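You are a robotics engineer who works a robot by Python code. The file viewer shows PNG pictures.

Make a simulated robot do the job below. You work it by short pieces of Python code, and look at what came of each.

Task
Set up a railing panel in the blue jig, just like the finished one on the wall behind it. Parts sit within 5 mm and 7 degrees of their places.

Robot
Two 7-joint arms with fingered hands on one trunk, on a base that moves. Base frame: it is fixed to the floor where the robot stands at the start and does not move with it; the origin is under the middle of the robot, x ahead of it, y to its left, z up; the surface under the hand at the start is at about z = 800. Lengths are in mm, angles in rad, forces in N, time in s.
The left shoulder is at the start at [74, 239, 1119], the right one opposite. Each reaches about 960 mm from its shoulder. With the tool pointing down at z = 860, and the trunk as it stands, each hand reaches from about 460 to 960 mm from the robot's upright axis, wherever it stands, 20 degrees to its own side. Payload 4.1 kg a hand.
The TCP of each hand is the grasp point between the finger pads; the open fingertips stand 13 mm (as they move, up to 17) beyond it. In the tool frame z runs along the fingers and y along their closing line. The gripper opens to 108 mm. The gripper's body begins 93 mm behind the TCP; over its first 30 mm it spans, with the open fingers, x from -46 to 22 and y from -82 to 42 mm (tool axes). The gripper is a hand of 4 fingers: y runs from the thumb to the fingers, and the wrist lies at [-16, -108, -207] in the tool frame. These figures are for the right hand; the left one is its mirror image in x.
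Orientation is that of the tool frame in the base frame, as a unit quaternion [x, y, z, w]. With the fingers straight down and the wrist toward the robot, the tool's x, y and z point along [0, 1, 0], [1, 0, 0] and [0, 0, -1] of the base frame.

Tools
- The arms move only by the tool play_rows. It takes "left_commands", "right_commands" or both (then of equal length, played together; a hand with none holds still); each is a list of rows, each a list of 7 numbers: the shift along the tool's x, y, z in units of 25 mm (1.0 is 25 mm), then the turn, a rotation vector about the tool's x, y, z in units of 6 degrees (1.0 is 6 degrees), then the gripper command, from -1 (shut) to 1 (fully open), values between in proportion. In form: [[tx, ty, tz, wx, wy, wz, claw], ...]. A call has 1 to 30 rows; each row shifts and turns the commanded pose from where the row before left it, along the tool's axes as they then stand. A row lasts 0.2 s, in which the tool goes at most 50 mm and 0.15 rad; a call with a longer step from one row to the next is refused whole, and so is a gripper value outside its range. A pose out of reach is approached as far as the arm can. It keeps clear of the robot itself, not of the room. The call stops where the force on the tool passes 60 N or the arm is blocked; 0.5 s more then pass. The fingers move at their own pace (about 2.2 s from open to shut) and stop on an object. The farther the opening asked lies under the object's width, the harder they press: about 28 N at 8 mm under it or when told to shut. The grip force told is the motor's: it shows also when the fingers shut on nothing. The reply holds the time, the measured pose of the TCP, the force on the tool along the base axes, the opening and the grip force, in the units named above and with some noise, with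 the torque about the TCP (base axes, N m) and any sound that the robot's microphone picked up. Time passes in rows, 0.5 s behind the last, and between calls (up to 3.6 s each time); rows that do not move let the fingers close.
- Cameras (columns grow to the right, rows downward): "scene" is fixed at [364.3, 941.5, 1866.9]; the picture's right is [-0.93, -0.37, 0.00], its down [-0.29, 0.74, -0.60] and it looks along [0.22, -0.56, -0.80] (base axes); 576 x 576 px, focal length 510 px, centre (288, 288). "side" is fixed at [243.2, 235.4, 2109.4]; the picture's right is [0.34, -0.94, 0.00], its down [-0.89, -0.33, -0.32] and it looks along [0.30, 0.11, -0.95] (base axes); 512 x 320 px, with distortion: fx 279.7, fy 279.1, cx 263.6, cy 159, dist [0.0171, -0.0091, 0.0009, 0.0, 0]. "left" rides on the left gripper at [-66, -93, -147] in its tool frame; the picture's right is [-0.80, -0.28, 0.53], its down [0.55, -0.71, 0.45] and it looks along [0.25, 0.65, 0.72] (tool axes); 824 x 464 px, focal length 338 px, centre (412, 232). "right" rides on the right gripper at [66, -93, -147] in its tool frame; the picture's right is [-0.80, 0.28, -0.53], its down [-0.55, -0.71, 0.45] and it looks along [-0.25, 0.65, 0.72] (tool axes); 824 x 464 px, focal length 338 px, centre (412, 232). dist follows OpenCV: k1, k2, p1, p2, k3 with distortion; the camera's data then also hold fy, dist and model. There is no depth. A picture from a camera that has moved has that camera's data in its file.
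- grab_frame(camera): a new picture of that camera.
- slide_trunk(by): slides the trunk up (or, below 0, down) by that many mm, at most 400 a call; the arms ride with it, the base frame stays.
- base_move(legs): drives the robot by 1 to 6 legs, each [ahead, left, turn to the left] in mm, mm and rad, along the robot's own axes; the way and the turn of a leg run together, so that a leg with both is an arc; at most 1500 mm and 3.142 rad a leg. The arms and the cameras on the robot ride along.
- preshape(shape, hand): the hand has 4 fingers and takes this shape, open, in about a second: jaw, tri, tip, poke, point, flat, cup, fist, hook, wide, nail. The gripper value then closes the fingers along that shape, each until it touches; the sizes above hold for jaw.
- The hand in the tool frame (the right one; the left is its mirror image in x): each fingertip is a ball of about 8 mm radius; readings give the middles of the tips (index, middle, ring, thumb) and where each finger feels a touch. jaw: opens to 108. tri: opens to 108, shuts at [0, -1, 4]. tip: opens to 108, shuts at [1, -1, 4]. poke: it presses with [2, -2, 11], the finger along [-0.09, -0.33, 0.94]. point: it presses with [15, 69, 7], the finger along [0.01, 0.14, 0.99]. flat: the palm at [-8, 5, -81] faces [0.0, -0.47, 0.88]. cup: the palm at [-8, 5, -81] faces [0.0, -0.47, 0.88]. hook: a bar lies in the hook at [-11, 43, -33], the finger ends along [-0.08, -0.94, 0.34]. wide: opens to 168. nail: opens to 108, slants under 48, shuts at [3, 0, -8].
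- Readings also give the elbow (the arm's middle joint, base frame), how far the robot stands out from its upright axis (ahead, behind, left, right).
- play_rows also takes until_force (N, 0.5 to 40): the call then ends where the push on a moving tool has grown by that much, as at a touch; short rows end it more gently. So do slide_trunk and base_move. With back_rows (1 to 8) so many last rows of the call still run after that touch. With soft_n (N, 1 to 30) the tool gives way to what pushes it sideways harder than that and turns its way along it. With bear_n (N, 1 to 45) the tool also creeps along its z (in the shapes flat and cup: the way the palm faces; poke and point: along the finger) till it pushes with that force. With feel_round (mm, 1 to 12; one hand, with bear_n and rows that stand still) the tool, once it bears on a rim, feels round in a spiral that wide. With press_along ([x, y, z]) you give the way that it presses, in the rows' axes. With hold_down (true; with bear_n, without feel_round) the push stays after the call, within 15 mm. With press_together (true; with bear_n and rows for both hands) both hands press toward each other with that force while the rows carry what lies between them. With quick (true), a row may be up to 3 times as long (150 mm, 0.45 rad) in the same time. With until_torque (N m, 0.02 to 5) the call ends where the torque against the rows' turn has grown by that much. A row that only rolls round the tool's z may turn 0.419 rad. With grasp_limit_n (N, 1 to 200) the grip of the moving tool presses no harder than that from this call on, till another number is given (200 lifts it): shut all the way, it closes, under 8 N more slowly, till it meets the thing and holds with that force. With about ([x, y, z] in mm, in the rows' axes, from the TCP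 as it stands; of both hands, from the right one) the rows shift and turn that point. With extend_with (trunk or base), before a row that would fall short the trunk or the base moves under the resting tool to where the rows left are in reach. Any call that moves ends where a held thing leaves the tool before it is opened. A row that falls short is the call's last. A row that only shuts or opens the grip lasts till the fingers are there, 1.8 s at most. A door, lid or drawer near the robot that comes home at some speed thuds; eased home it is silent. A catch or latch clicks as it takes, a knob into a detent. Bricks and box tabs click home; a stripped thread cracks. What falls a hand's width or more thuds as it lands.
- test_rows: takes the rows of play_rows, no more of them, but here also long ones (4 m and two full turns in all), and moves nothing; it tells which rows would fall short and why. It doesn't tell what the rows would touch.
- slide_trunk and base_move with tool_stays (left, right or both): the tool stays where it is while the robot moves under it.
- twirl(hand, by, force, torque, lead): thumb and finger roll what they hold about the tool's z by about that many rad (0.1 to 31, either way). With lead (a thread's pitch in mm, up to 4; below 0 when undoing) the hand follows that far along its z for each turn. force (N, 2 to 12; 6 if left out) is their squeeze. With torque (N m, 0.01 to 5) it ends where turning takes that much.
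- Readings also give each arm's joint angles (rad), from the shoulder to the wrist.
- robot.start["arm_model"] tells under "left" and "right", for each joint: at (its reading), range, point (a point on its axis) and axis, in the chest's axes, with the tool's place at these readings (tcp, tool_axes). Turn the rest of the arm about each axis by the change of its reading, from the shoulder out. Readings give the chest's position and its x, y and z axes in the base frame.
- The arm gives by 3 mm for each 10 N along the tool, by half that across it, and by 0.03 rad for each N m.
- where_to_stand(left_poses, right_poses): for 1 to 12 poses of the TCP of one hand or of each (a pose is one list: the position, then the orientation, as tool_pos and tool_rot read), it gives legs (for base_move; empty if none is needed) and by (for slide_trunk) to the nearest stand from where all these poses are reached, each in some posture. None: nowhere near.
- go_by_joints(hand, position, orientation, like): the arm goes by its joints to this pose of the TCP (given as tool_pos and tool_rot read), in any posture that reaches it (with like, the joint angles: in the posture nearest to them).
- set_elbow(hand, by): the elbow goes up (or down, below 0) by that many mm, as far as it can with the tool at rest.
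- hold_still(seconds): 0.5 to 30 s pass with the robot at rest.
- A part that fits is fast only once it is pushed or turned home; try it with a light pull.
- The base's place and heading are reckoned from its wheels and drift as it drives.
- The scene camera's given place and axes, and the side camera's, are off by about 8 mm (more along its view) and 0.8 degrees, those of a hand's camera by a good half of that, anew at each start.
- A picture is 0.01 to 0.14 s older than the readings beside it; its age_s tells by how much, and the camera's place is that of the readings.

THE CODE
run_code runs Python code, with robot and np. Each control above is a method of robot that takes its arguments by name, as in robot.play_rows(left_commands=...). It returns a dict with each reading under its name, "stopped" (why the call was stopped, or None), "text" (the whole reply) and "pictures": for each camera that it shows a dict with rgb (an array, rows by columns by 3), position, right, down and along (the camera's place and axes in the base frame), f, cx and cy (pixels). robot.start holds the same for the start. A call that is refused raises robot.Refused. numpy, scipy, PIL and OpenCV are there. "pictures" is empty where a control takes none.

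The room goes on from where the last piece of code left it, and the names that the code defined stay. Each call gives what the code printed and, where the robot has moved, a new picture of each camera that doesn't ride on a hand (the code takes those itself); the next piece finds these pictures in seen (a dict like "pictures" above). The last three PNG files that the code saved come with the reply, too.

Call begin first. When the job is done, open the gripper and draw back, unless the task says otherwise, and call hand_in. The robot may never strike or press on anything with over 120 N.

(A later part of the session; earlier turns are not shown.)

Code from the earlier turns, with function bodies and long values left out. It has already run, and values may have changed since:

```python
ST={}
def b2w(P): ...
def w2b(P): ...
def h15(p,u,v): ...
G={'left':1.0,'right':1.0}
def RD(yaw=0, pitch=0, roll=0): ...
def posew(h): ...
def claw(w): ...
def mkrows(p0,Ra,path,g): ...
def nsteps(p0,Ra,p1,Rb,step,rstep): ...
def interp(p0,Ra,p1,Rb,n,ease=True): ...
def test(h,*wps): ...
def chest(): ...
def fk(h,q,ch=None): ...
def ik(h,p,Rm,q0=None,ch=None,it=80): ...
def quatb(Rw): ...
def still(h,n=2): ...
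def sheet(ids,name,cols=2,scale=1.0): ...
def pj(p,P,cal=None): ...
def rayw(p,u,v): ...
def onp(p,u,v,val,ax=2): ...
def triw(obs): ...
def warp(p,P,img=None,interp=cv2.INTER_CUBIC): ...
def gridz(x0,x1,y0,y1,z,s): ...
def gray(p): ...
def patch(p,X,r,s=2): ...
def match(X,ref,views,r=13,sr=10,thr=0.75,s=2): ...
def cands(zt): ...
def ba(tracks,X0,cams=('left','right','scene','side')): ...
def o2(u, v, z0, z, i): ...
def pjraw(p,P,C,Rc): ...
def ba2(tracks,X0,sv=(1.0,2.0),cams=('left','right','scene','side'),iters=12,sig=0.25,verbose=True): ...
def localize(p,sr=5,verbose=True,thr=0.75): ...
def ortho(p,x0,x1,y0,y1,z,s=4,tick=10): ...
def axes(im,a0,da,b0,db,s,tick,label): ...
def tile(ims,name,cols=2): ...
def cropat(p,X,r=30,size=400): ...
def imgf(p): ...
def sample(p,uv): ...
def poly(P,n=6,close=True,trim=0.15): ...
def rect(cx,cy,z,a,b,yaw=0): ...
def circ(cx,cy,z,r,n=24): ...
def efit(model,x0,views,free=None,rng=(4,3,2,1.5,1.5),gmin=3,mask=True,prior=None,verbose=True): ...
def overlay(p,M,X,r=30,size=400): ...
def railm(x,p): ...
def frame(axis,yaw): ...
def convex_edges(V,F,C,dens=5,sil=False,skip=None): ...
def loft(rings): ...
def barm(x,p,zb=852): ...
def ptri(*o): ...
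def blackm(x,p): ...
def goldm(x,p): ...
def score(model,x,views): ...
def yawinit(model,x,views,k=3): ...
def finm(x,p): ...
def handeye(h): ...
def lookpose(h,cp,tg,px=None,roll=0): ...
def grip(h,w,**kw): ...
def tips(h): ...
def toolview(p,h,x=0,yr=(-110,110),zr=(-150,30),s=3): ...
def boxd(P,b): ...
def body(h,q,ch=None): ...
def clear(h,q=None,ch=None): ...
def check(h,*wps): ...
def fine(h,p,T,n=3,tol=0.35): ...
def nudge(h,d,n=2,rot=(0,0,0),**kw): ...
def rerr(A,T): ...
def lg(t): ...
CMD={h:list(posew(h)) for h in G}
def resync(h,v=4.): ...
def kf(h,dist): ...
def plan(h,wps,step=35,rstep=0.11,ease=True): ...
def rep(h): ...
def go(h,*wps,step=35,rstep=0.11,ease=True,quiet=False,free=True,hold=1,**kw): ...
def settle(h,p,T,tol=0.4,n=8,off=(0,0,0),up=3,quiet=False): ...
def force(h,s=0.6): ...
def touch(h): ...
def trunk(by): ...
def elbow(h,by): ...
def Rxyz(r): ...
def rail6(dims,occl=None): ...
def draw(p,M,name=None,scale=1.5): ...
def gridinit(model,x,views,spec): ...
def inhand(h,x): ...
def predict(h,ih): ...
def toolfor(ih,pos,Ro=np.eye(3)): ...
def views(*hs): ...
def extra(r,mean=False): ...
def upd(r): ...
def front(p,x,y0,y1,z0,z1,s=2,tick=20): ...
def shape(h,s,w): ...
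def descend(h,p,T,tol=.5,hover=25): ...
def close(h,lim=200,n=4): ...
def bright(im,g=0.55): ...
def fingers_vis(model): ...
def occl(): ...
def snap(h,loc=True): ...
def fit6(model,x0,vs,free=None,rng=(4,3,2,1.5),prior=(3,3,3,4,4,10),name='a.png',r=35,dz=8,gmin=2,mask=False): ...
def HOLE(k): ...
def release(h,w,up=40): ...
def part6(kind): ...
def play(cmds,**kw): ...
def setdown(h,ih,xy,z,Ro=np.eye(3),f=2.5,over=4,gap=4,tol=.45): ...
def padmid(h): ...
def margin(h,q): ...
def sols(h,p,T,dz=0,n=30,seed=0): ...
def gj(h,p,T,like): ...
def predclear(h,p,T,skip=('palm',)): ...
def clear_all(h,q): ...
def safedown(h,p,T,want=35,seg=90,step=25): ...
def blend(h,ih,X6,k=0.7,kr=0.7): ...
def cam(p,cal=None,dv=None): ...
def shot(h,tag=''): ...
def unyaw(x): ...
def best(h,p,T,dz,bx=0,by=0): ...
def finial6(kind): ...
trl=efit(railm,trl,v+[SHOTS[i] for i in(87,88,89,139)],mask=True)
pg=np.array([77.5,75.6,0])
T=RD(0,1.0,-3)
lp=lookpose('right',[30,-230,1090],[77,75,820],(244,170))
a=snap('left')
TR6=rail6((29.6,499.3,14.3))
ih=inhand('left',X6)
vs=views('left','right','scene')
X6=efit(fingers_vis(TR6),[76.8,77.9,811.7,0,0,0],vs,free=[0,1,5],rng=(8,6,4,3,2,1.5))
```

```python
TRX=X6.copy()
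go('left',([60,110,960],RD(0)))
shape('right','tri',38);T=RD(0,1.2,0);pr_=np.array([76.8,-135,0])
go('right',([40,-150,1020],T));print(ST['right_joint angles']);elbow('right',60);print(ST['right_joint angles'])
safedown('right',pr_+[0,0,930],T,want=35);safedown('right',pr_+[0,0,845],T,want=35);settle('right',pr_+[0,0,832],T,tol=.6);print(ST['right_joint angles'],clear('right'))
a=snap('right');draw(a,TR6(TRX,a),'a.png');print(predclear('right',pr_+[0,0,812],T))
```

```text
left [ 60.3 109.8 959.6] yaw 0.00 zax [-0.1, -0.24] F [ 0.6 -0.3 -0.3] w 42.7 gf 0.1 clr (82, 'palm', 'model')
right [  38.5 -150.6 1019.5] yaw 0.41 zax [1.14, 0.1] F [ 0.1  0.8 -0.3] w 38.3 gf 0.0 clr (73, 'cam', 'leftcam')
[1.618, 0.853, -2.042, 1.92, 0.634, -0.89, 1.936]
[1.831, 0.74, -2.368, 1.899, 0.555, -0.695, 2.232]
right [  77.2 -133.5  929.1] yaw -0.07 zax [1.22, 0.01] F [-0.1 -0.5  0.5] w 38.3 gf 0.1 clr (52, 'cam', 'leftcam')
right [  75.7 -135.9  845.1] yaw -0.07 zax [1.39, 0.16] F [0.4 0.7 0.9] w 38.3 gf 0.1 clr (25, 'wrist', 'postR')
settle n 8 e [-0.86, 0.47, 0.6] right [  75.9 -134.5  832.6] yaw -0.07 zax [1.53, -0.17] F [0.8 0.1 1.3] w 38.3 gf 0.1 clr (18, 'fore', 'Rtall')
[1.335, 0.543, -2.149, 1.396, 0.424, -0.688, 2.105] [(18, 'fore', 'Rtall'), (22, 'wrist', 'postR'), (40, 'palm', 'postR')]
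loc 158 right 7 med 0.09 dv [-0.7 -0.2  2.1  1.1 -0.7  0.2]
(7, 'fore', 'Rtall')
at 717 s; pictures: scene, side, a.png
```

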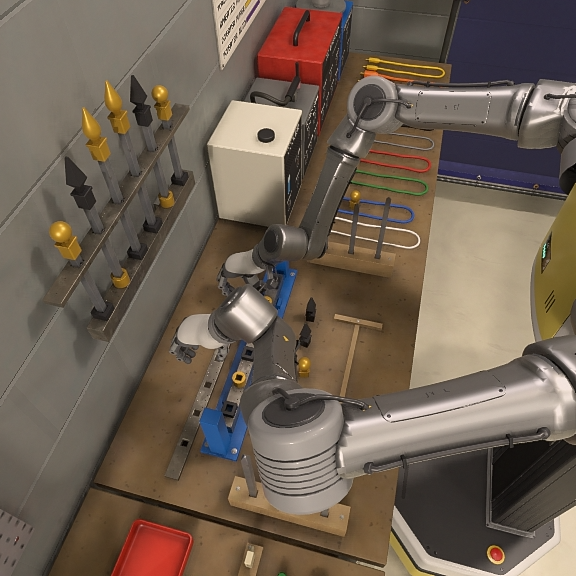

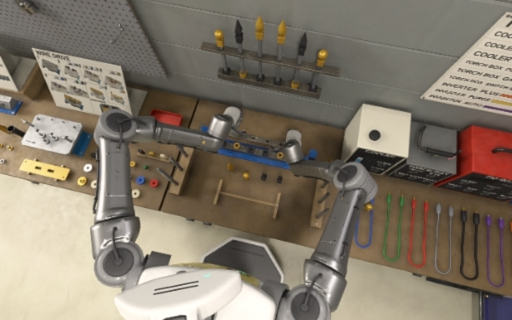

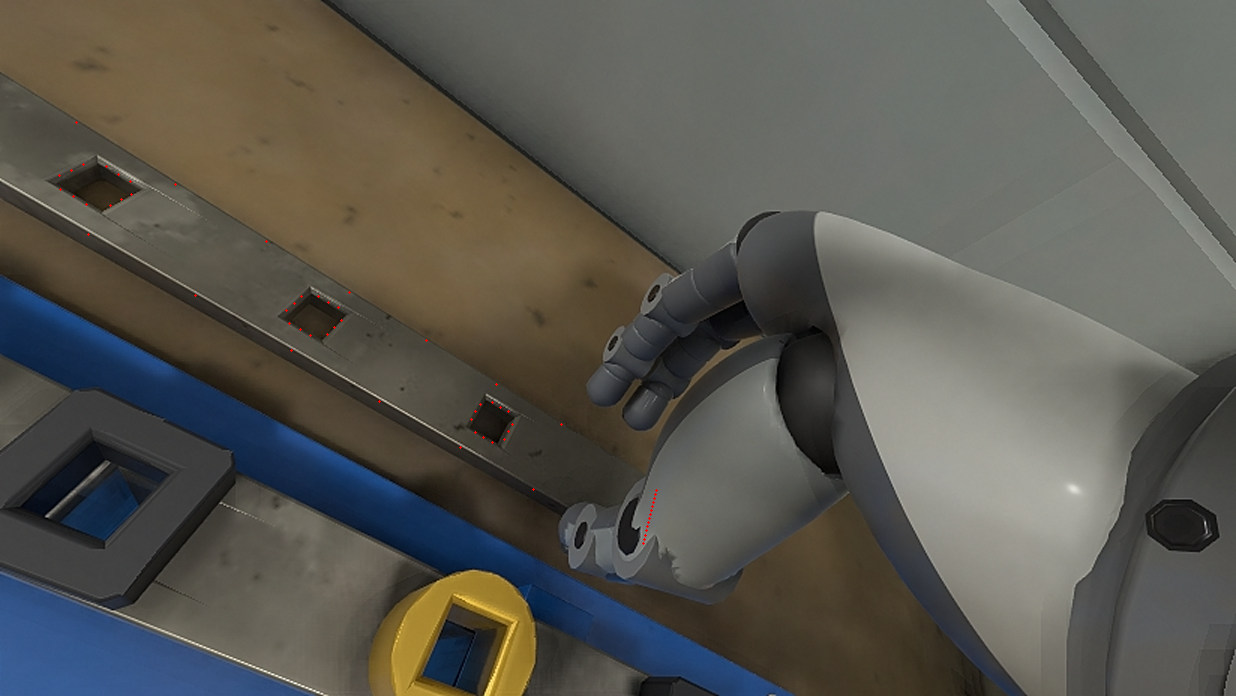

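```python
pr_=np.array([77.0,-122,0]);go('right',(pr_+[0,0,830],T),step=5);elbow('right',70);print(clear('right'))
go('right',(pr_+[0,0,822],T),step=3,ease=False,until_force=3)
r=go('right',(pr_+[0,0,808],T),step=1,ease=False,until_force=4);print(force('right'),ST.get('right_touch'),tips('right'),clear('right'))
r=play({'right':[[0,0,0,0,0,0,G['right']]]*8},bear_n=8);rep('right');print(tips('right'),ST.get('right_touch'))
G['right']=-1.;r=play({'right':[[0,0,0,0,0,0,-1.]]*10},bear_n=8,grasp_limit_n=12);rep('right');print(tips('right'),ST.get('right_touch'));resync('right')
print(force('right'))
a=snap('right',False);b=snap('left',False);tile([bright(cropat(p,posew('right')[0],45,700)) for p in(a,b)],'a.png')
```

```text
right [  77.5 -123.7  830.9] yaw -0.07 zax [1.53, -0.17] F [0.3 0.7 0.6] w 38.3 gf 0.1 clr (26, 'fore', 'Rtall')
  >> right hand out of reach, approached as far as the arm can: row 1
[(32, 'wrist', 'postR'), (51, 'palm', 'postR'), (54, 'fore', 'postR')]
right [  77.5 -120.4  825.1] yaw 0.00 zax [1.06, 0.02] F [ 0.3 -0.1 -0.6] w 38.3 gf 0.1 clr (33, 'wrist', 'postR')
  >> stopped in row 16 (right hand): the force on the tool changed by as much as was asked; the commanded pose now lies on the row's line, as far along as the tool got
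right [  78.1 -124.2  813.8] yaw 0.00 zax [0.89, 0.03] F [-0.4 -0.6  1.4] w 38.4 gf 0.0 clr (17, 'fore', 'Rtall')
(array([0.3, 0. , 0.7]), array([ 0.,  0., -0.])) [None, None, None, [0.0, -32.5, 7.7]] [[ 104.2 -113.   810.6]
 [ 103.4 -131.7  810. ]
 [  67.6 -149.9  873.3]
 [  49.4 -124.3  810.7]] [(18, 'fore', 'Rtall'), (30, 'wrist', 'postR'), (45, 'fore', 'postR')]
right [  77.  -122.7  813.5] yaw 0.09 zax [1.13, -0.07] F [-0.4 -0.3  7.4] w 40.0 gf 0.0 clr (17, 'fore', 'Rtall')
[[ 104.5 -112.8  810.2]
 [ 103.8 -131.5  809.6]
 [  67.9 -149.6  873. ]
 [  48.7 -124.9  810.4]] [None, None, None, [0.3, -31.9, 11.3]]
right [  76.2 -122.4  814.2] yaw 0.09 zax [1.05, -0.14] F [-2.3 -1.5  7.3] w 23.1 gf 11.8 clr (17, 'fore', 'Rtall')
[[  95.5 -112.8  810.4]
 [  95.3 -132.2  810.6]
 [  70.7 -149.4  886. ]
 [  54.  -124.   810.4]] [[9.8, 14.0, 4.4], [-10.0, 13.1, 4.0], None, [0.2, -19.7, 7.8]]
(array([-2. , -1.1,  7.5]), array([ 0. ,  0.2, -0.1]))
at 730 s; pictures: scene, side, a.png
```

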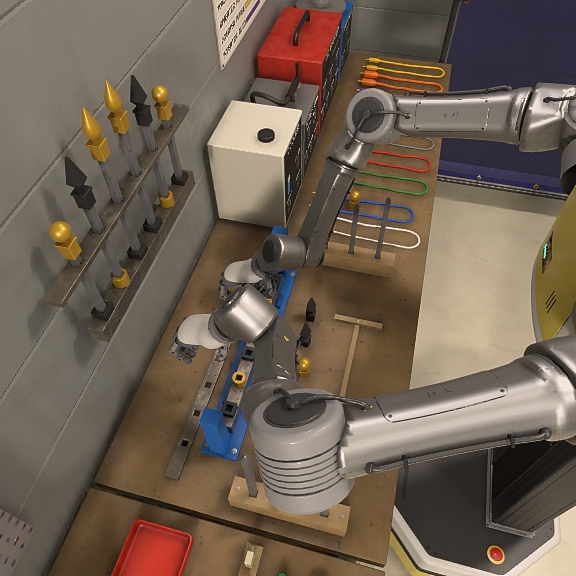

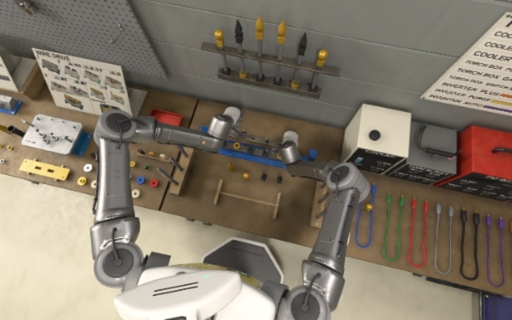

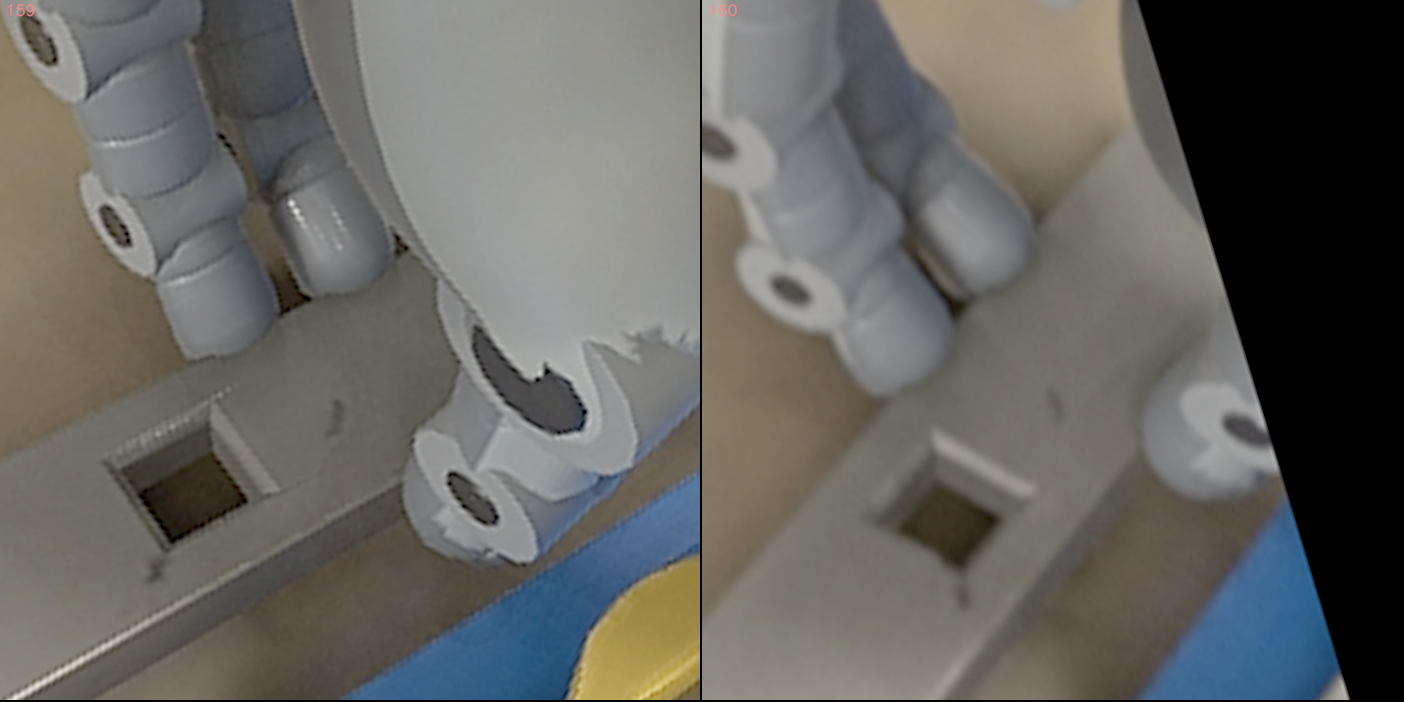

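```python
p0=posew('right')[0]
try:
    for dz in(5,9,14):
        go('right',(np.r_[p0[:2],p0[2]+dz],T),step=1.5,ease=False,free=False);print(force('right',1),ST.get('right_touch'),ST['right_fingertips'])
except RuntimeError as e: print(e)
a=snap('right',False);b=snap('left',False);tile([bright(cropat(p,posew('right')[0],45,700)) for p in(a,b)],'a.png')
```

```text
right [  76.5 -123.5  814.7] yaw 0.17 zax [1.62, -0.09] F [-1.4  0.8 -2.1] w 23.1 gf 11.9 clr (16, 'fore', 'Rtall')
(array([-1.2,  0.3, -2.1]), array([ 0., -0., -0.])) [[9.9, 13.9, 4.9], [-9.5, 13.0, 4.9], None, [-1.6, -17.3, 4.2]] [[9.6, 19.3, 4.2], [-9.8, 19.2, 3.8], [-27.2, -4.2, -71.8], [-1.6, -22.3, 3.4]]
  >> stopped in row 4 (right hand): the held thing left the tool; the commanded pose is now the measured one
right [  77.8 -123.1  820.8] yaw -0.07 zax [1.69, -0.18] F [-0.9 -0.3  1.1] w 11.9 gf 12.0 clr (19, 'fore', 'Rtall')
go stopped/short stopped in row 4 (right hand): the held thing left the tool; the commanded pose is now the measured one 3.0
at 735 s; pictures: scene, side, a.png
```

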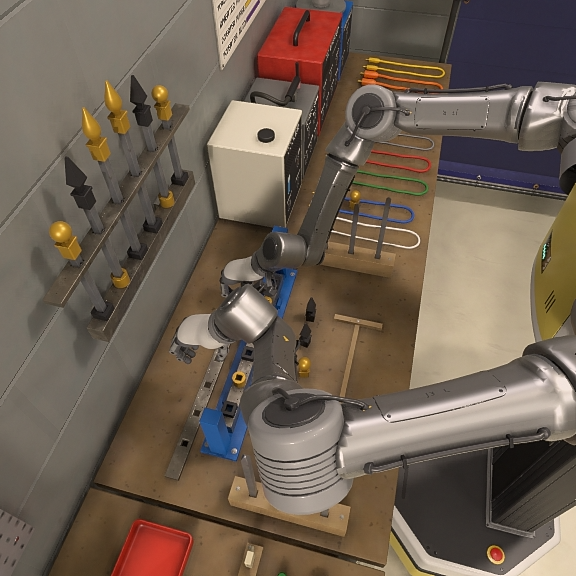

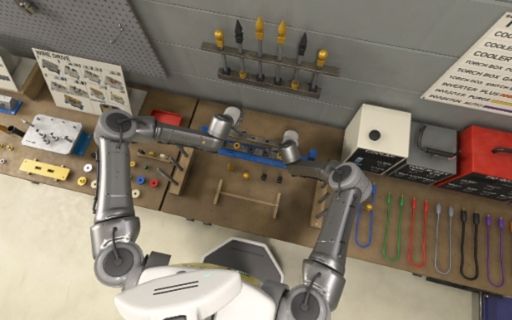

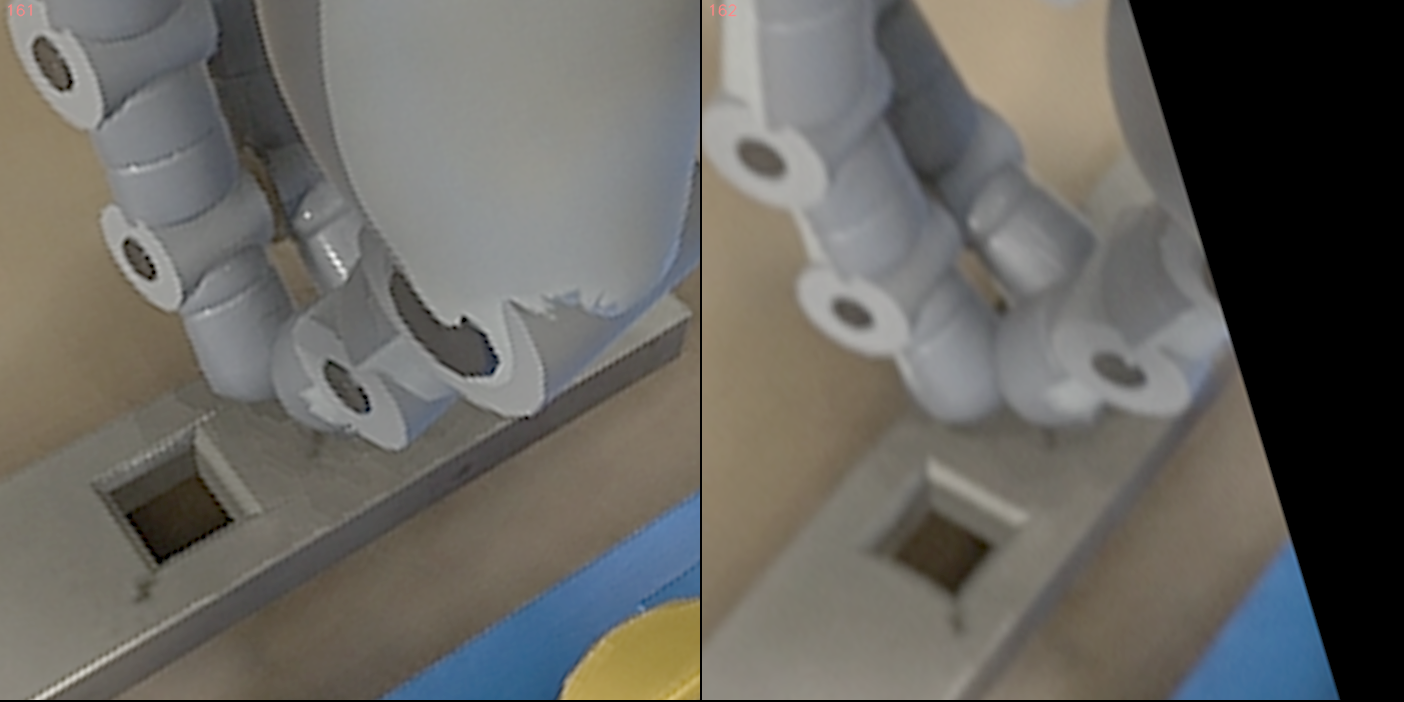

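```python
go('right',([77,-122,900],T),step=15);grip('right',40);go('right',([50,-150,990],RD(10,0)))
vs=views('left','right');TRX=efit(fingers_vis(TR6),TRX,vs,free=[0,1,5],rng=(6,4,3,2,1.5))
grip('left',38);TL=RD(TRX[5],1.0,-3);pg=np.array([TRX[0]+1,TRX[1]-1,0])
safedown('left',pg+[0,0,845],TL,want=40);settle('left',pg+[0,0,832],TL,tol=.8,n=3)
r=go('left',(pg+[0,0,808],TL),step=1.5,ease=False,until_force=3.5);z0=posew('left')[0][2]
close('left',8)
go('left',(pg+[26,0,z0+0.3],TL),step=2,ease=False,until_force=12)
print(force('left'),ST.get('left_touch'))
grip('left',40);resync('left');go('left',(CMD['left'][0]+[0,0,60],None),step=10)
vs=views('left','right');TRX=efit(fingers_vis(TR6),gridinit(TR6,TRX+[24,0,0,0,0,0],vs,{0:np.arange(-8,8,2),5:np.arange(-4,4.1,.7)}),vs,free=[0,1,5],rng=(6,4,3,2,1.5))
draw(vs[0],TR6(TRX,a),'a.png');draw(vs[1],TR6(TRX,a),'b.png')
```

```text
right [  77.1 -121.4  900.3] yaw 0.16 zax [1.07, 0.18] F [-0.6  0.6 -0.6] w 0.1 gf 12.0 clr (46, 'cam', 'leftcam')
right [  49.3 -149.6  988.8] yaw 10.03 zax [0.17, -0.16] F [-0.   0.5 -0.5] w 38.8 gf 0.1 clr (80, 'palm', 'postR')
loc 163 left 19 med 0.16 dv [-1.   1.2  1.2 -0.4  0.2  1.1]
loc 164 right 21 med 0.12 dv [ 0.4  0.8  1.7  0.4 -1.2  2.1]
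[76.8, 78.95, 811.7, 0.0, 0.0, -0.12] n 156 mad 0.20
left [ 77.5  77.3 844.9] yaw -0.21 zax [0.88, -2.9] F [-0.2 -0.1  0.4] w 36.8 gf 0.2 clr (56, 'fore', 'Ltall')
settle n 2 e [0.23, -0.03, -2.2] left [ 78.   77.9 829.8] yaw -0.21 zax [0.88, -2.9] F [ 0.2  0.5 -0.2] w 36.8 gf 0.1 clr (46, 'fore', 'Ltall')
  >> stopped in row 15 (left hand): the force on the tool changed by as much as was asked; the commanded pose now lies on the row's line, as far along as the tool got
left [ 78.6  77.8 813.8] yaw -0.21 zax [0.88, -2.9] F [0.1 0.5 1.1] w 37.9 gf 0.1 clr (37, 'fore', 'Ltall')
left [ 78.8  77.7 814. ] yaw -0.21 zax [0.89, -2.73] F [1.4 0.2 0.7] w 25.6 gf 7.8 clr (37, 'fore', 'Ltall')
  tips [[-8.8, 19.9, 4.3], [9.5, 19.7, 3.7], [27.7, 18.6, 0.7], [1.8, -21.7, 2.8]] touch [[-9.5, 13.9, 3.6], [10.2, 14.2, 4.6], [28.2, 14.4, 3.8], [0.6, -15.1, 3.1]]
left [101.2  77.5 813.1] yaw -0.37 zax [1.01, -3.23] F [-4.8 -0.2  2.6] w 24.4 gf 7.8 clr (42, 'fore', 'Ltall')
(array([-4.2, -0.3,  1.4]), array([ 0.,  0., -0.])) [[-7.6, 12.5, 4.3], [11.2, 13.0, 6.9], [27.6, 11.1, 1.5], [0.7, -19.4, 3.9]]
left [104.3  78.2 872.1] yaw -0.28 zax [1.25, -3.32] F [ 0.2 -0.4 -0.6] w 40.5 gf 0.0 clr (73, 'fore', 'Lmid')
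loc 165 left 10 med 0.17 dv [-0.2 -1.4  1.2 -0.9 -0.2 -0.4]
loc 166 right 12 med 0.24 dv [ 0.6  0.6  1.3  0.4 -1.1  1.1]
[97.83, 78.15, 811.7, 0.0, 0.0, 0.5] n 123 mad 0.21
at 760 s; pictures: scene, side, a.png, b.png
```

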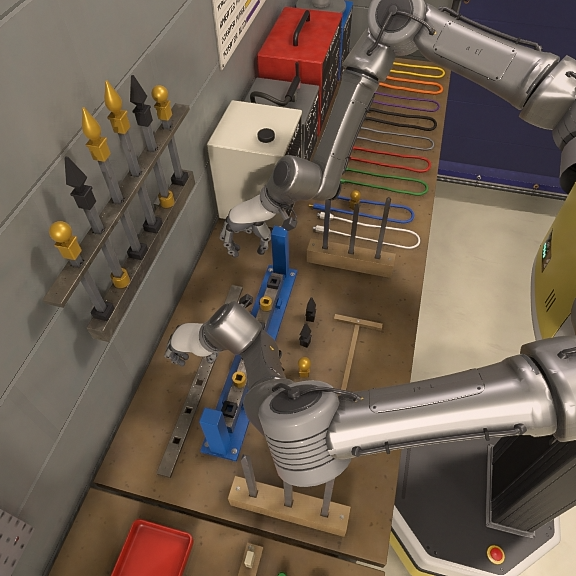

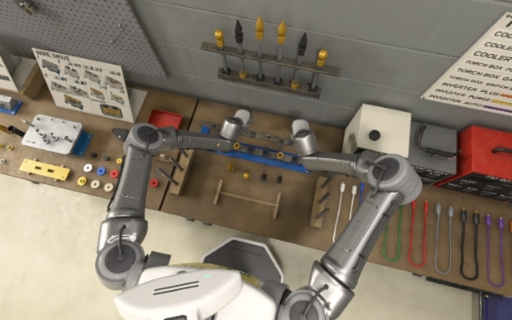

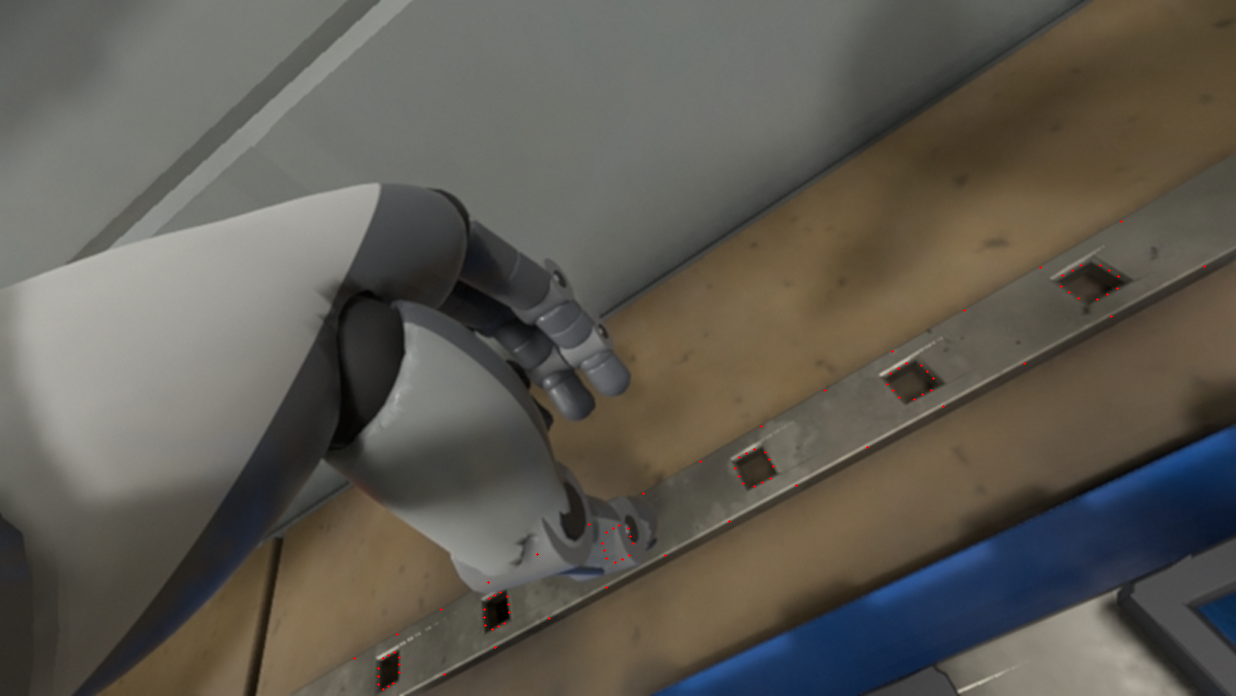

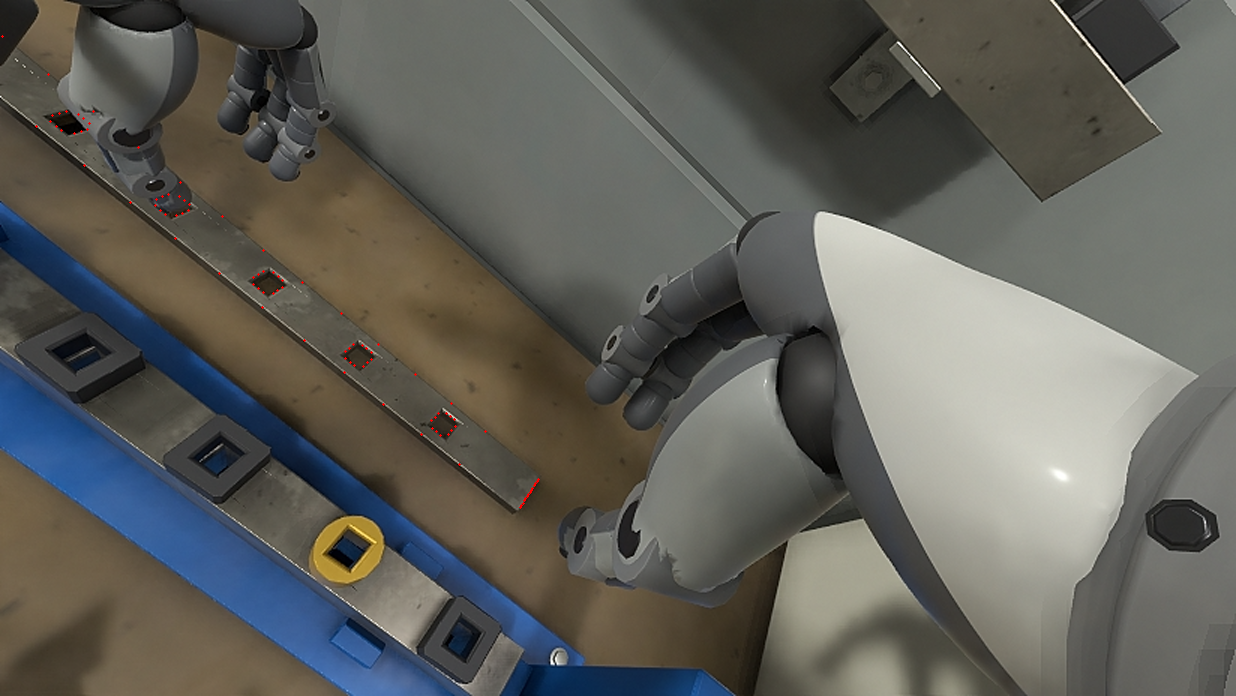

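```python
trunk(65)
shape('right','nail',42);print(ST['right_fingertips'])
yy=-118;xx=TRX[0]-np.radians(TRX[5])*(yy-TRX[1]);T=RD(TRX[5],0,0);pr_=np.array([xx+0.3,yy-0.5,0])
safedown('right',pr_+[0,0,920],T,want=35);safedown('right',pr_+[0,0,830],T,want=35);settle('right',pr_+[0,0,822],T,tol=.6,n=3);print(clear('right'))
if clear('right')[0][0]<40: elbow('right',40)
r=go('right',(pr_+[0,0,798],T),step=1.5,ease=False,until_force=3);print(force('right'),ST.get('right_touch'),tips('right'),clear('right'))
a=snap('right',False);b=snap('left',False);tile([bright(cropat(p,posew('right')[0],70,700)) for p in(a,b)],'a.png')
```

```text
trunk [-907.0, 33.0] None
[[0.7, 28.5, -7.9], [-9.9, -3.9, -51.0], [-26.9, -6.9, -60.0], [-1.2, -29.1, -9.1]]
right [  99.8 -118.4  920.7] yaw 0.65 zax [0.38, -0.43] F [ 0.3  0.5 -0.2] w 41.9 gf 0.0 clr (15, 'cam', 'leftcam')
right [  99.7 -118.8  831.1] yaw 0.74 zax [0.08, -0.09] F [ 0.2  0.1 -0.2] w 41.9 gf 0.0 clr (37, 'wrist', 'postR')
settle n 3 e [0.02, -0.26, -0.2] right [  99.9 -118.8  821.8] yaw 0.33 zax [0.0, 0.0] F [ 0.1 -0.2  0.9] w 41.9 gf 0.0 clr (36, 'fore', 'Rtall')
[(36, 'fore', 'Rtall'), (37, 'wrist', 'postR'), (52, 'fore', 'postR')]
  >> stopped in row 15 (right hand): the force on the tool changed by as much as was asked; the commanded pose now lies on the row's line, as far along as the tool got
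right [ 101.7 -117.8  803.1] yaw 0.74 zax [0.01, 0.16] F [ 0.6 -0.5 -0.2] w 41.9 gf 0.0 clr (33, 'fore', 'Rtall')
(array([ 0. , -0.4,  0.3]), array([0., 0., 0.])) [[4.3, 27.7, 1.7], None, None, None] [[ 128.8 -118.3  810. ]
 [  96.6 -129.1  853.7]
 [  93.8 -146.2  862.7]
 [  71.3 -120.7  811.8]] [(33, 'fore', 'Rtall'), (35, 'wrist', 'postR'), (39, 'fore', 'postR')]
at 777 s; pictures: scene, side, a.png
```

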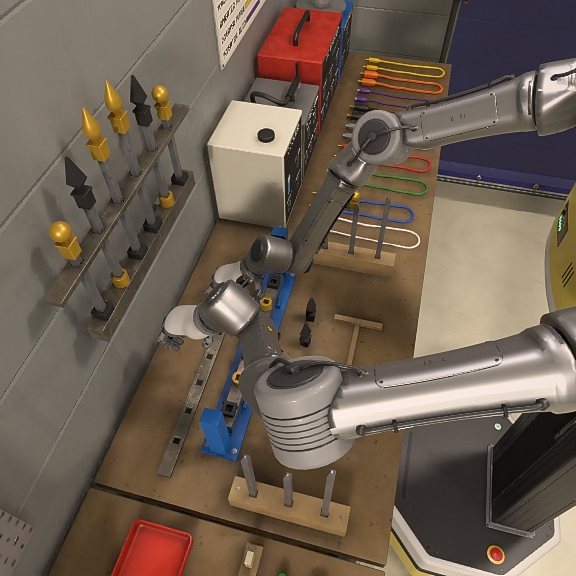

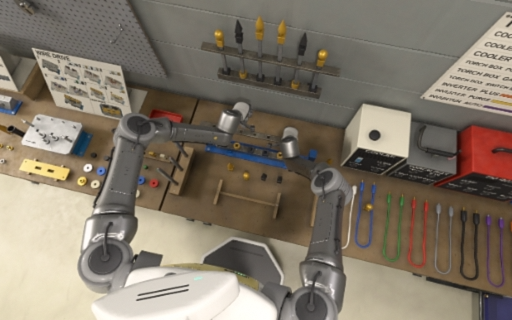

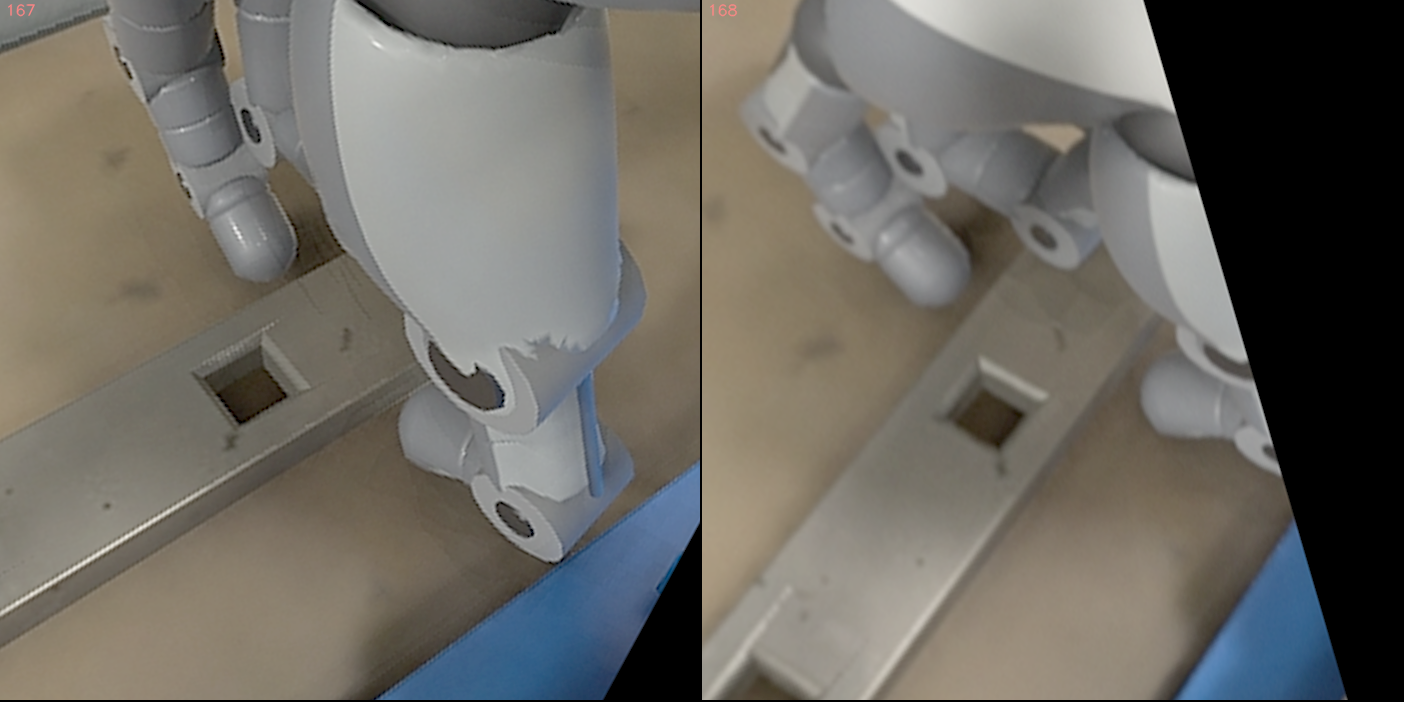

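```python
r=play({'right':[[0,0,0,0,0,0,G['right']]]*5},bear_n=3.5);rep('right');print(tips('right'),ST.get('right_touch'))
G['right']=-1.;r=play({'right':[[0,0,0,0,0,0,-1.]]*12},bear_n=3.5,grasp_limit_n=7);rep('right');print(tips('right'),ST.get('right_touch'));resync('right')
p0=posew('right')[0]
try:
    for dz in(6,12):
        go('right',(np.r_[p0[:2],p0[2]+dz],T),step=3,ease=False,free=False);print(force('right',1),ST.get('right_touch'),ST['right_fingertips'])
except RuntimeError as e: print(e)
a=snap('right',False);b=snap('left',False);tile([bright(cropat(p,posew('right')[0],50,700)) for p in(a,b)],'a.png')
```

```text
right [ 100.8 -117.6  801.1] yaw 0.65 zax [0.16, -0.01] F [0.6 0.  2.3] w 42.6 gf 0.2 clr (33, 'fore', 'Rtall')
[[ 128.8 -116.3  809.6]
 [  96.9 -127.5  852.1]
 [  94.1 -144.5  861.1]
 [  71.7 -119.1  810.1]] [[3.6, 26.2, 0.3], None, None, None]
right [ 100.2 -118.4  799.8] yaw 0.65 zax [0.16, -0.01] F [-0.5 -0.9  3.9] w 27.5 gf 6.8 clr (32, 'fore', 'Rtall')
[[ 121.6 -116.2  808.6]
 [  96.8 -127.4  862.8]
 [  95.5 -145.5  871.3]
 [  79.9 -117.8  809.1]] [[2.9, 16.6, -5.7], None, None, [0.3, -15.1, -8.9]]
right [ 100.5 -119.4  806.5] yaw 0.65 zax [0.09, 0.08] F [-1.1 -0.3  3. ] w 25.0 gf 6.1 clr (34, 'fore', 'Rtall')
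(array([-0.3, -0.3,  3.1]), array([ 0. , -0. , -0.1])) [[1.2, 15.0, -3.3], None, None, [-2.9, -14.5, -2.4]] [[1.7, 18.9, -8.4], [-9.9, -2.6, -60.8], [-27.0, -4.7, -70.7], [0.1, -20.3, -9.0]]
  >> stopped in row 3 (right hand): the held thing left the tool; the commanded pose is now the measured one
right [ 100.3 -117.7  811.3] yaw 0.65 zax [0.09, 0.08] F [-0.2 -0.5  1.6] w 5.9 gf 0.0 clr (35, 'fore', 'Rtall')
go stopped/short stopped in row 3 (right hand): the held thing left the tool; the commanded pose is now the measured one 0.9
at 785 s; pictures: scene, side, a.png
```

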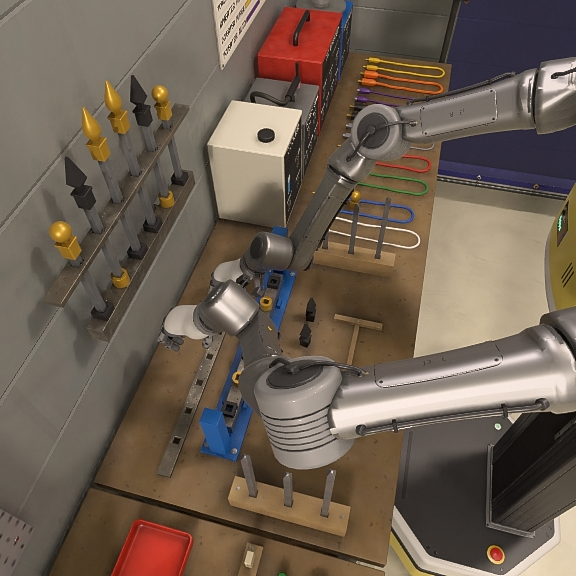

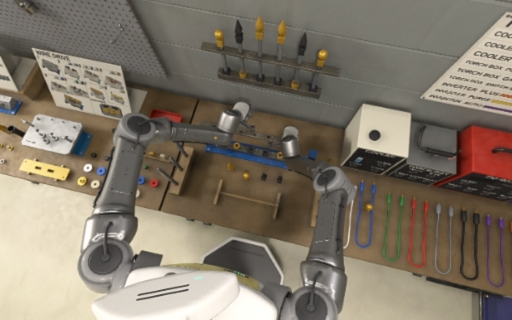

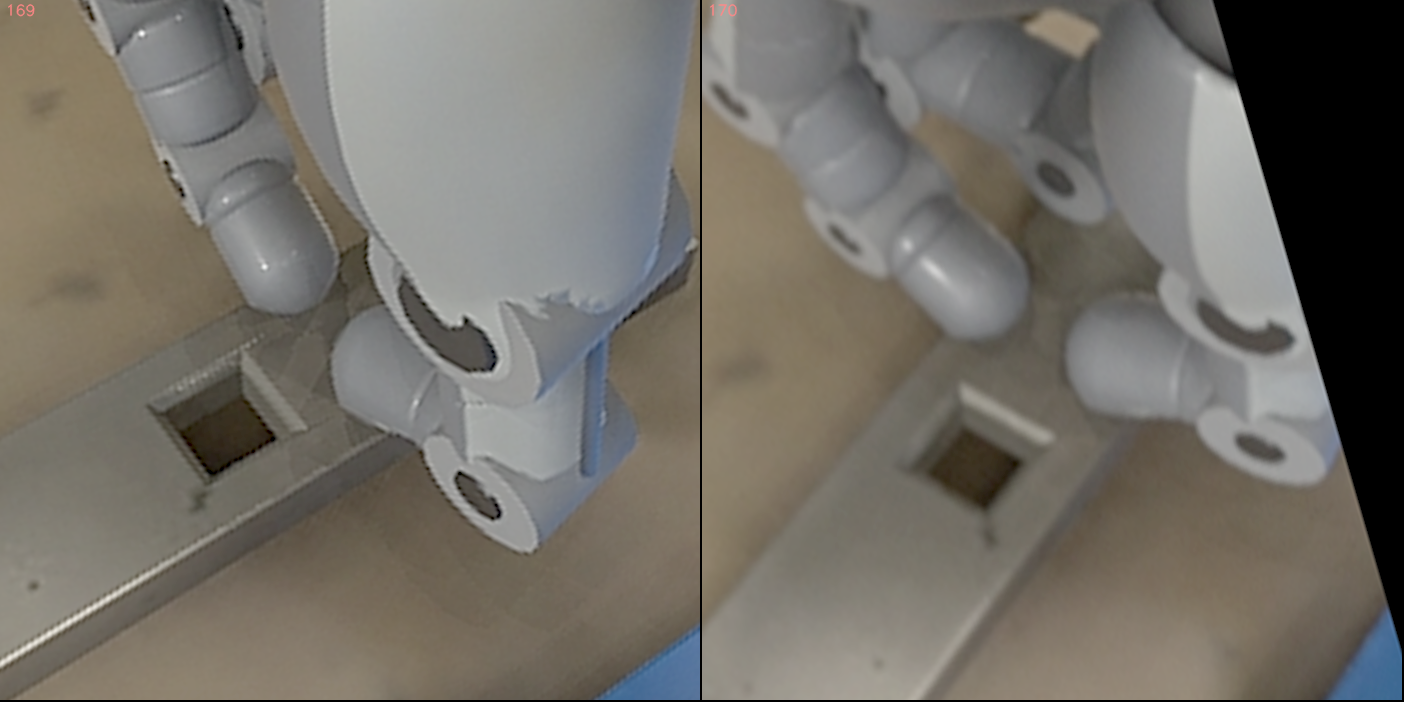

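```python
go('right',(pr_+[0,0,825],T),step=5);grip('right',42);still('right',2)
F0=force('right',1)[0];print('F0',F0)
vs=views('left','right');TRX=efit(fingers_vis(TR6),TRX,vs,free=[0,1,5],rng=(4,3,2,1.5))
xx=TRX[0]-np.radians(TRX[5])*(yy-TRX[1]);T=RD(TRX[5],1.0,0);pr_=np.array([xx+0.3,yy-0.5,0])
r=go('right',(pr_+[0,0,798],T),step=1.5,ease=False,until_force=3)
r=play({'right':[[0,0,0,0,0,0,G['right']]]*6},bear_n=6);rep('right');print(tips('right'),ST.get('right_touch'))
G['right']=-1.;r=play({'right':[[0,0,0,0,0,0,-1.]]*14},bear_n=6,grasp_limit_n=20);rep('right');print(tips('right'),ST.get('right_touch'));resync('right')
p0=posew('right')[0]
try:
    for dz in(3,5,7,10):
        go('right',(np.r_[p0[:2],p0[2]+dz],T),step=3,ease=False,free=False);print(force('right',.6)[0]-F0,ST.get('right_touch'),tips('right')[[0,3],2])
except RuntimeError as e: print(e)
a=snap('right',False);b=snap('left',False);tile([bright(cropat(p,posew('right')[0],50,700)) for p in(a,b)],'a.png')
```

```text
right [  98.8 -119.   824.9] yaw 0.74 zax [-0.08, 0.09] F [ 0.1 -0.1  0.2] w 0.0 gf 7.1 clr (37, 'wrist', 'postR')
F0 [0.  0.1 0. ]
loc 171 left 8 med 0.17 dv [-0.7  0.6  0.7 -0.1 -0.1 -0.4]
loc 172 right 8 med 0.25 dv [-0.5  0.9  1.2  0.3 -0.5  1.4]
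[97.54, 78.16, 811.7, 0.0, 0.0, 0.56] n 101 mad 0.34
  >> stopped in row 18 (right hand): the force on the tool changed by as much as was asked; the commanded pose now lies on the row's line, as far along as the tool got
right [  98.9 -119.5  800.6] yaw 0.49 zax [0.65, -0.04] F [-0.5  0.3 -0.1] w 41.8 gf 0.0 clr (30, 'fore', 'Rtall')
right [ 100.4 -119.2  800.2] yaw 0.41 zax [0.57, 0.05] F [-0.6 -1.   6.1] w 41.4 gf 0.1 clr (29, 'fore', 'Rtall')
[[ 129.2 -118.3  808.8]
 [  95.8 -128.6  851.5]
 [  92.1 -146.5  860.8]
 [  71.2 -120.8  808.6]] [[3.4, 25.7, 1.2], None, None, [3.8, -25.9, 1.8]]
right [  99.3 -118.7  800.3] yaw 0.41 zax [1.07, 0.18] F [-2.1 -1.2  4.8] w 26.0 gf 20.1 clr (27, 'fore', 'Rtall')
[[ 118.9 -117.4  808.7]
 [  95.5 -128.1  864.6]
 [  93.3 -145.8  871.5]
 [  78.6 -119.3  809.6]] [[2.5, 14.4, -8.2], None, None, [-1.4, -15.6, -5.7]]
right [  99.3 -118.6  800.7] yaw 0.41 zax [1.07, 0.18] F [ 1.4 -1.5  1.3] w 25.0 gf 20.2 clr (28, 'fore', 'Rtall')
[ 1.1 -2.5  1.1] [[1.8, 15.5, -8.2], None, None, [-1.2, -14.7, -5.9]] [809.2 808.4]
right [ 100.2 -119.7  801.8] yaw 0.25 zax [1.07, 0.18] F [-0.8 -0.9 -3.4] w 24.5 gf 20.1 clr (26, 'fore', 'Rtall')
[-0.  -1.3 -3.4] [[2.9, 14.7, -8.3], None, None, [-1.2, -14.5, -6.8]] [809.9 809.5]
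right [ 100.  -119.9  801.4] yaw 0.09 zax [0.98, 0.1] F [ 0.7 -0.7 -6.1] w 24.3 gf 20.2 clr (26, 'fore', 'Rtall')
[-0.1 -0.4 -6.2] [[3.3, 15.9, -8.5], None, None, [-1.0, -16.0, -6.7]] [809.5 809.6]
right [  99.5 -118.7  804.8] yaw 0.25 zax [1.07, 0.18] F [ 0.3 -0.3 -5.8] w 24.0 gf 20.2 clr (27, 'fore', 'Rtall')
[ 0.3 -0.3 -5.9] [[2.0, 14.7, -8.3], None, None, [-1.8, -15.4, -6.8]] [812.7 812.8]
at 804 s; pictures: scene, side, a.png
```

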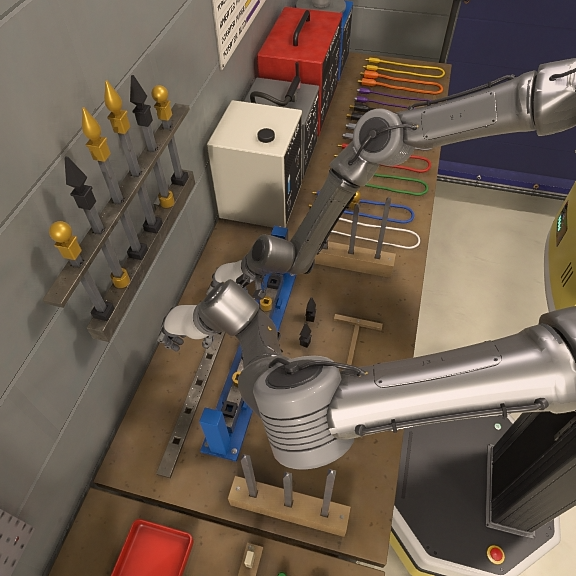

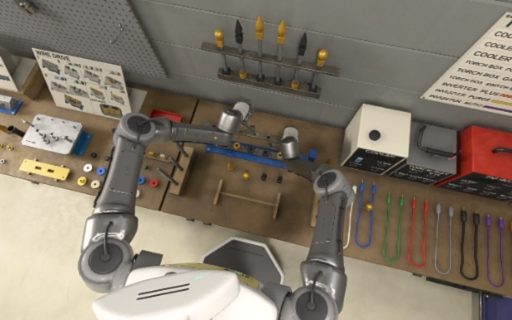

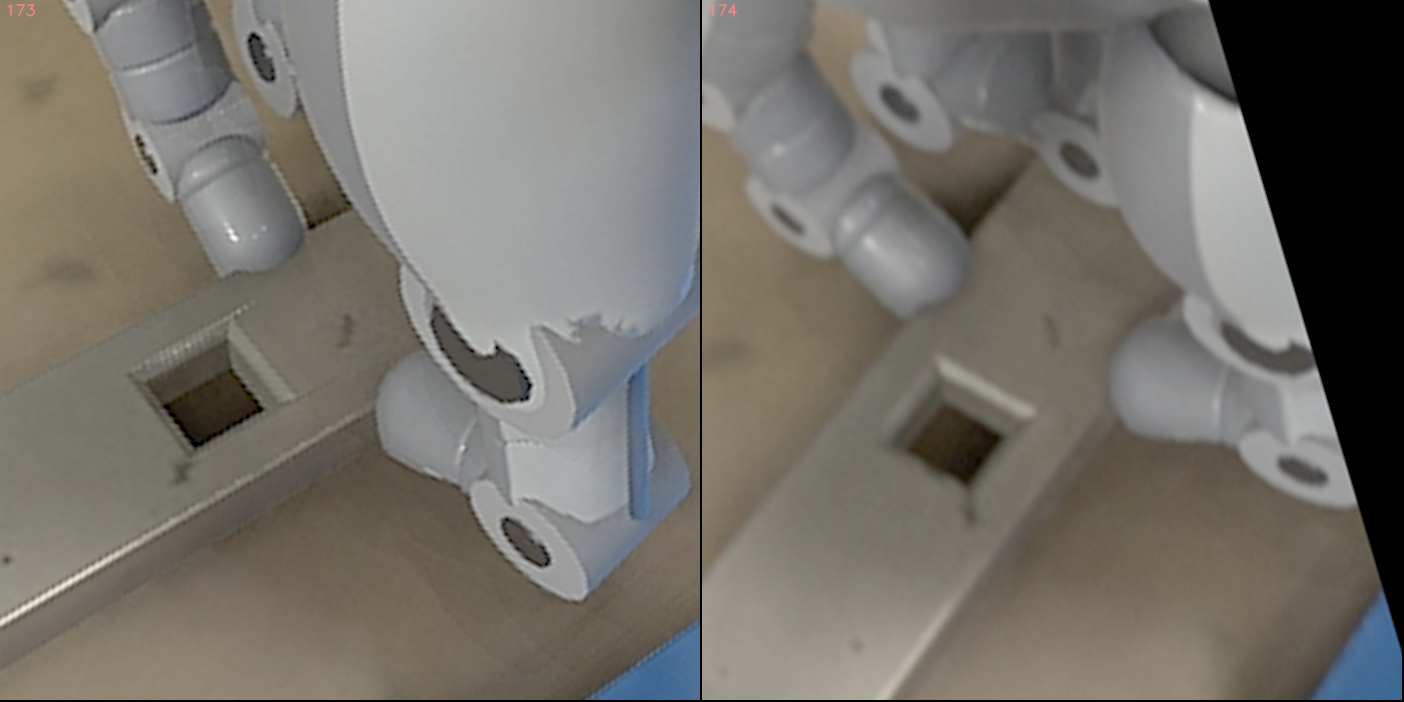

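```python
p1=CMD['right'][0]+[0,0.3,20]
go('right',(p1,Rxyz([-2,0,0])@T),step=4,ease=False,free=False);print(force('right',.5)[0],ST.get('right_touch'))
lift=posew('right')[0][2]-801.6;tilt=-np.degrees(lift/446)
vs=views('left','right');X6=efit(fingers_vis(TR6),[TRX[0],TRX[1],811.9+lift*250/446,tilt,0,TRX[5]],vs,prior=[2,2,1.5,.5,5,1],rng=(4,3,2,1.5))
TL=Rxyz([X6[3],0,0])@RD(X6[5],0.5,-3);pg=np.array([X6[0]+0.5,X6[1]-3.0,X6[2]-7.5+3.5-0.8]);print(pg)
go('left',(pg+[0,0,32],TL),step=20);print(clear('left'));settle('left',pg+[0,0,22],TL,tol=.6,n=2)
r=go('left',(pg,TL),step=4,ease=False,until_force=3);settle('left',pg,TL,tol=.5,n=3,up=1.5);print(clear('left'),ST.get('right_touch'),ST['right_wrist_force'])
b=snap('right',False);a=snap('left',False);tile([bright(cropat(p,posew('left')[0],50,700)) for p in(a,b)],'a.png')
```

```text
right [ 100.3 -119.5  826.8] yaw 0.59 zax [1.03, -2.0] F [ 0.2  1.4 -5.9] w 23.6 gf 20.0 clr (38, 'fore', 'Rtall')
[ 0.4  1.4 -6.3] [[4.2, 14.5, -7.5], None, None, [-0.8, -14.2, -7.4]]
loc 175 left 8 med 0.20 dv [-0.9  0.4  0.9 -0.9  0.2  0.8]
localize: few 5
[97.65, 79.51, 826.42, -3.85, 1.55, 0.09] n 94 mad 0.33
[ 98.1  76.5 821.6]
left [ 97.9  77.1 855.9] yaw 0.14 zax [0.73, -6.85] F [ 0.   0.1 -0.1] w 40.5 gf 0.1 clr (19, 'cam', 'rightcam')
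[(19, 'cam', 'rightcam'), (66, 'fore', 'Ltall'), (68, 'fore', 'Lmid')]
settle n 2 e [-0.41, 0.27, 0.78] left [ 97.7  76.8 844.4] yaw 0.11 zax [0.25, -6.82] F [-0.3  0.   0.5] w 40.5 gf 0.0 clr (18, 'cam', 'rightcam')
left [ 98.8  75.6 820.8] yaw 0.13 zax [0.57, -6.84] F [-1.   0.2 -0.6] w 40.5 gf 0.2 clr (18, 'cam', 'rightcam')
settle n 3 e [-0.29, 0.46, -1.22] left [ 97.9  77.  820.4] yaw 0.13 zax [0.57, -6.84] F [ 0.2  0.1 -0.3] w 40.5 gf 0.1 clr (17, 'cam', 'rightcam')
[(17, 'cam', 'rightcam'), (48, 'fore', 'Ltall'), (57, 'fore', 'Lmid')] [[2.5, 15.8, -7.3], None, None, [-1.6, -14.7, -7.5]] [-0.2, 0.6, -5.9]
at 817 s; pictures: scene, side, a.png
```

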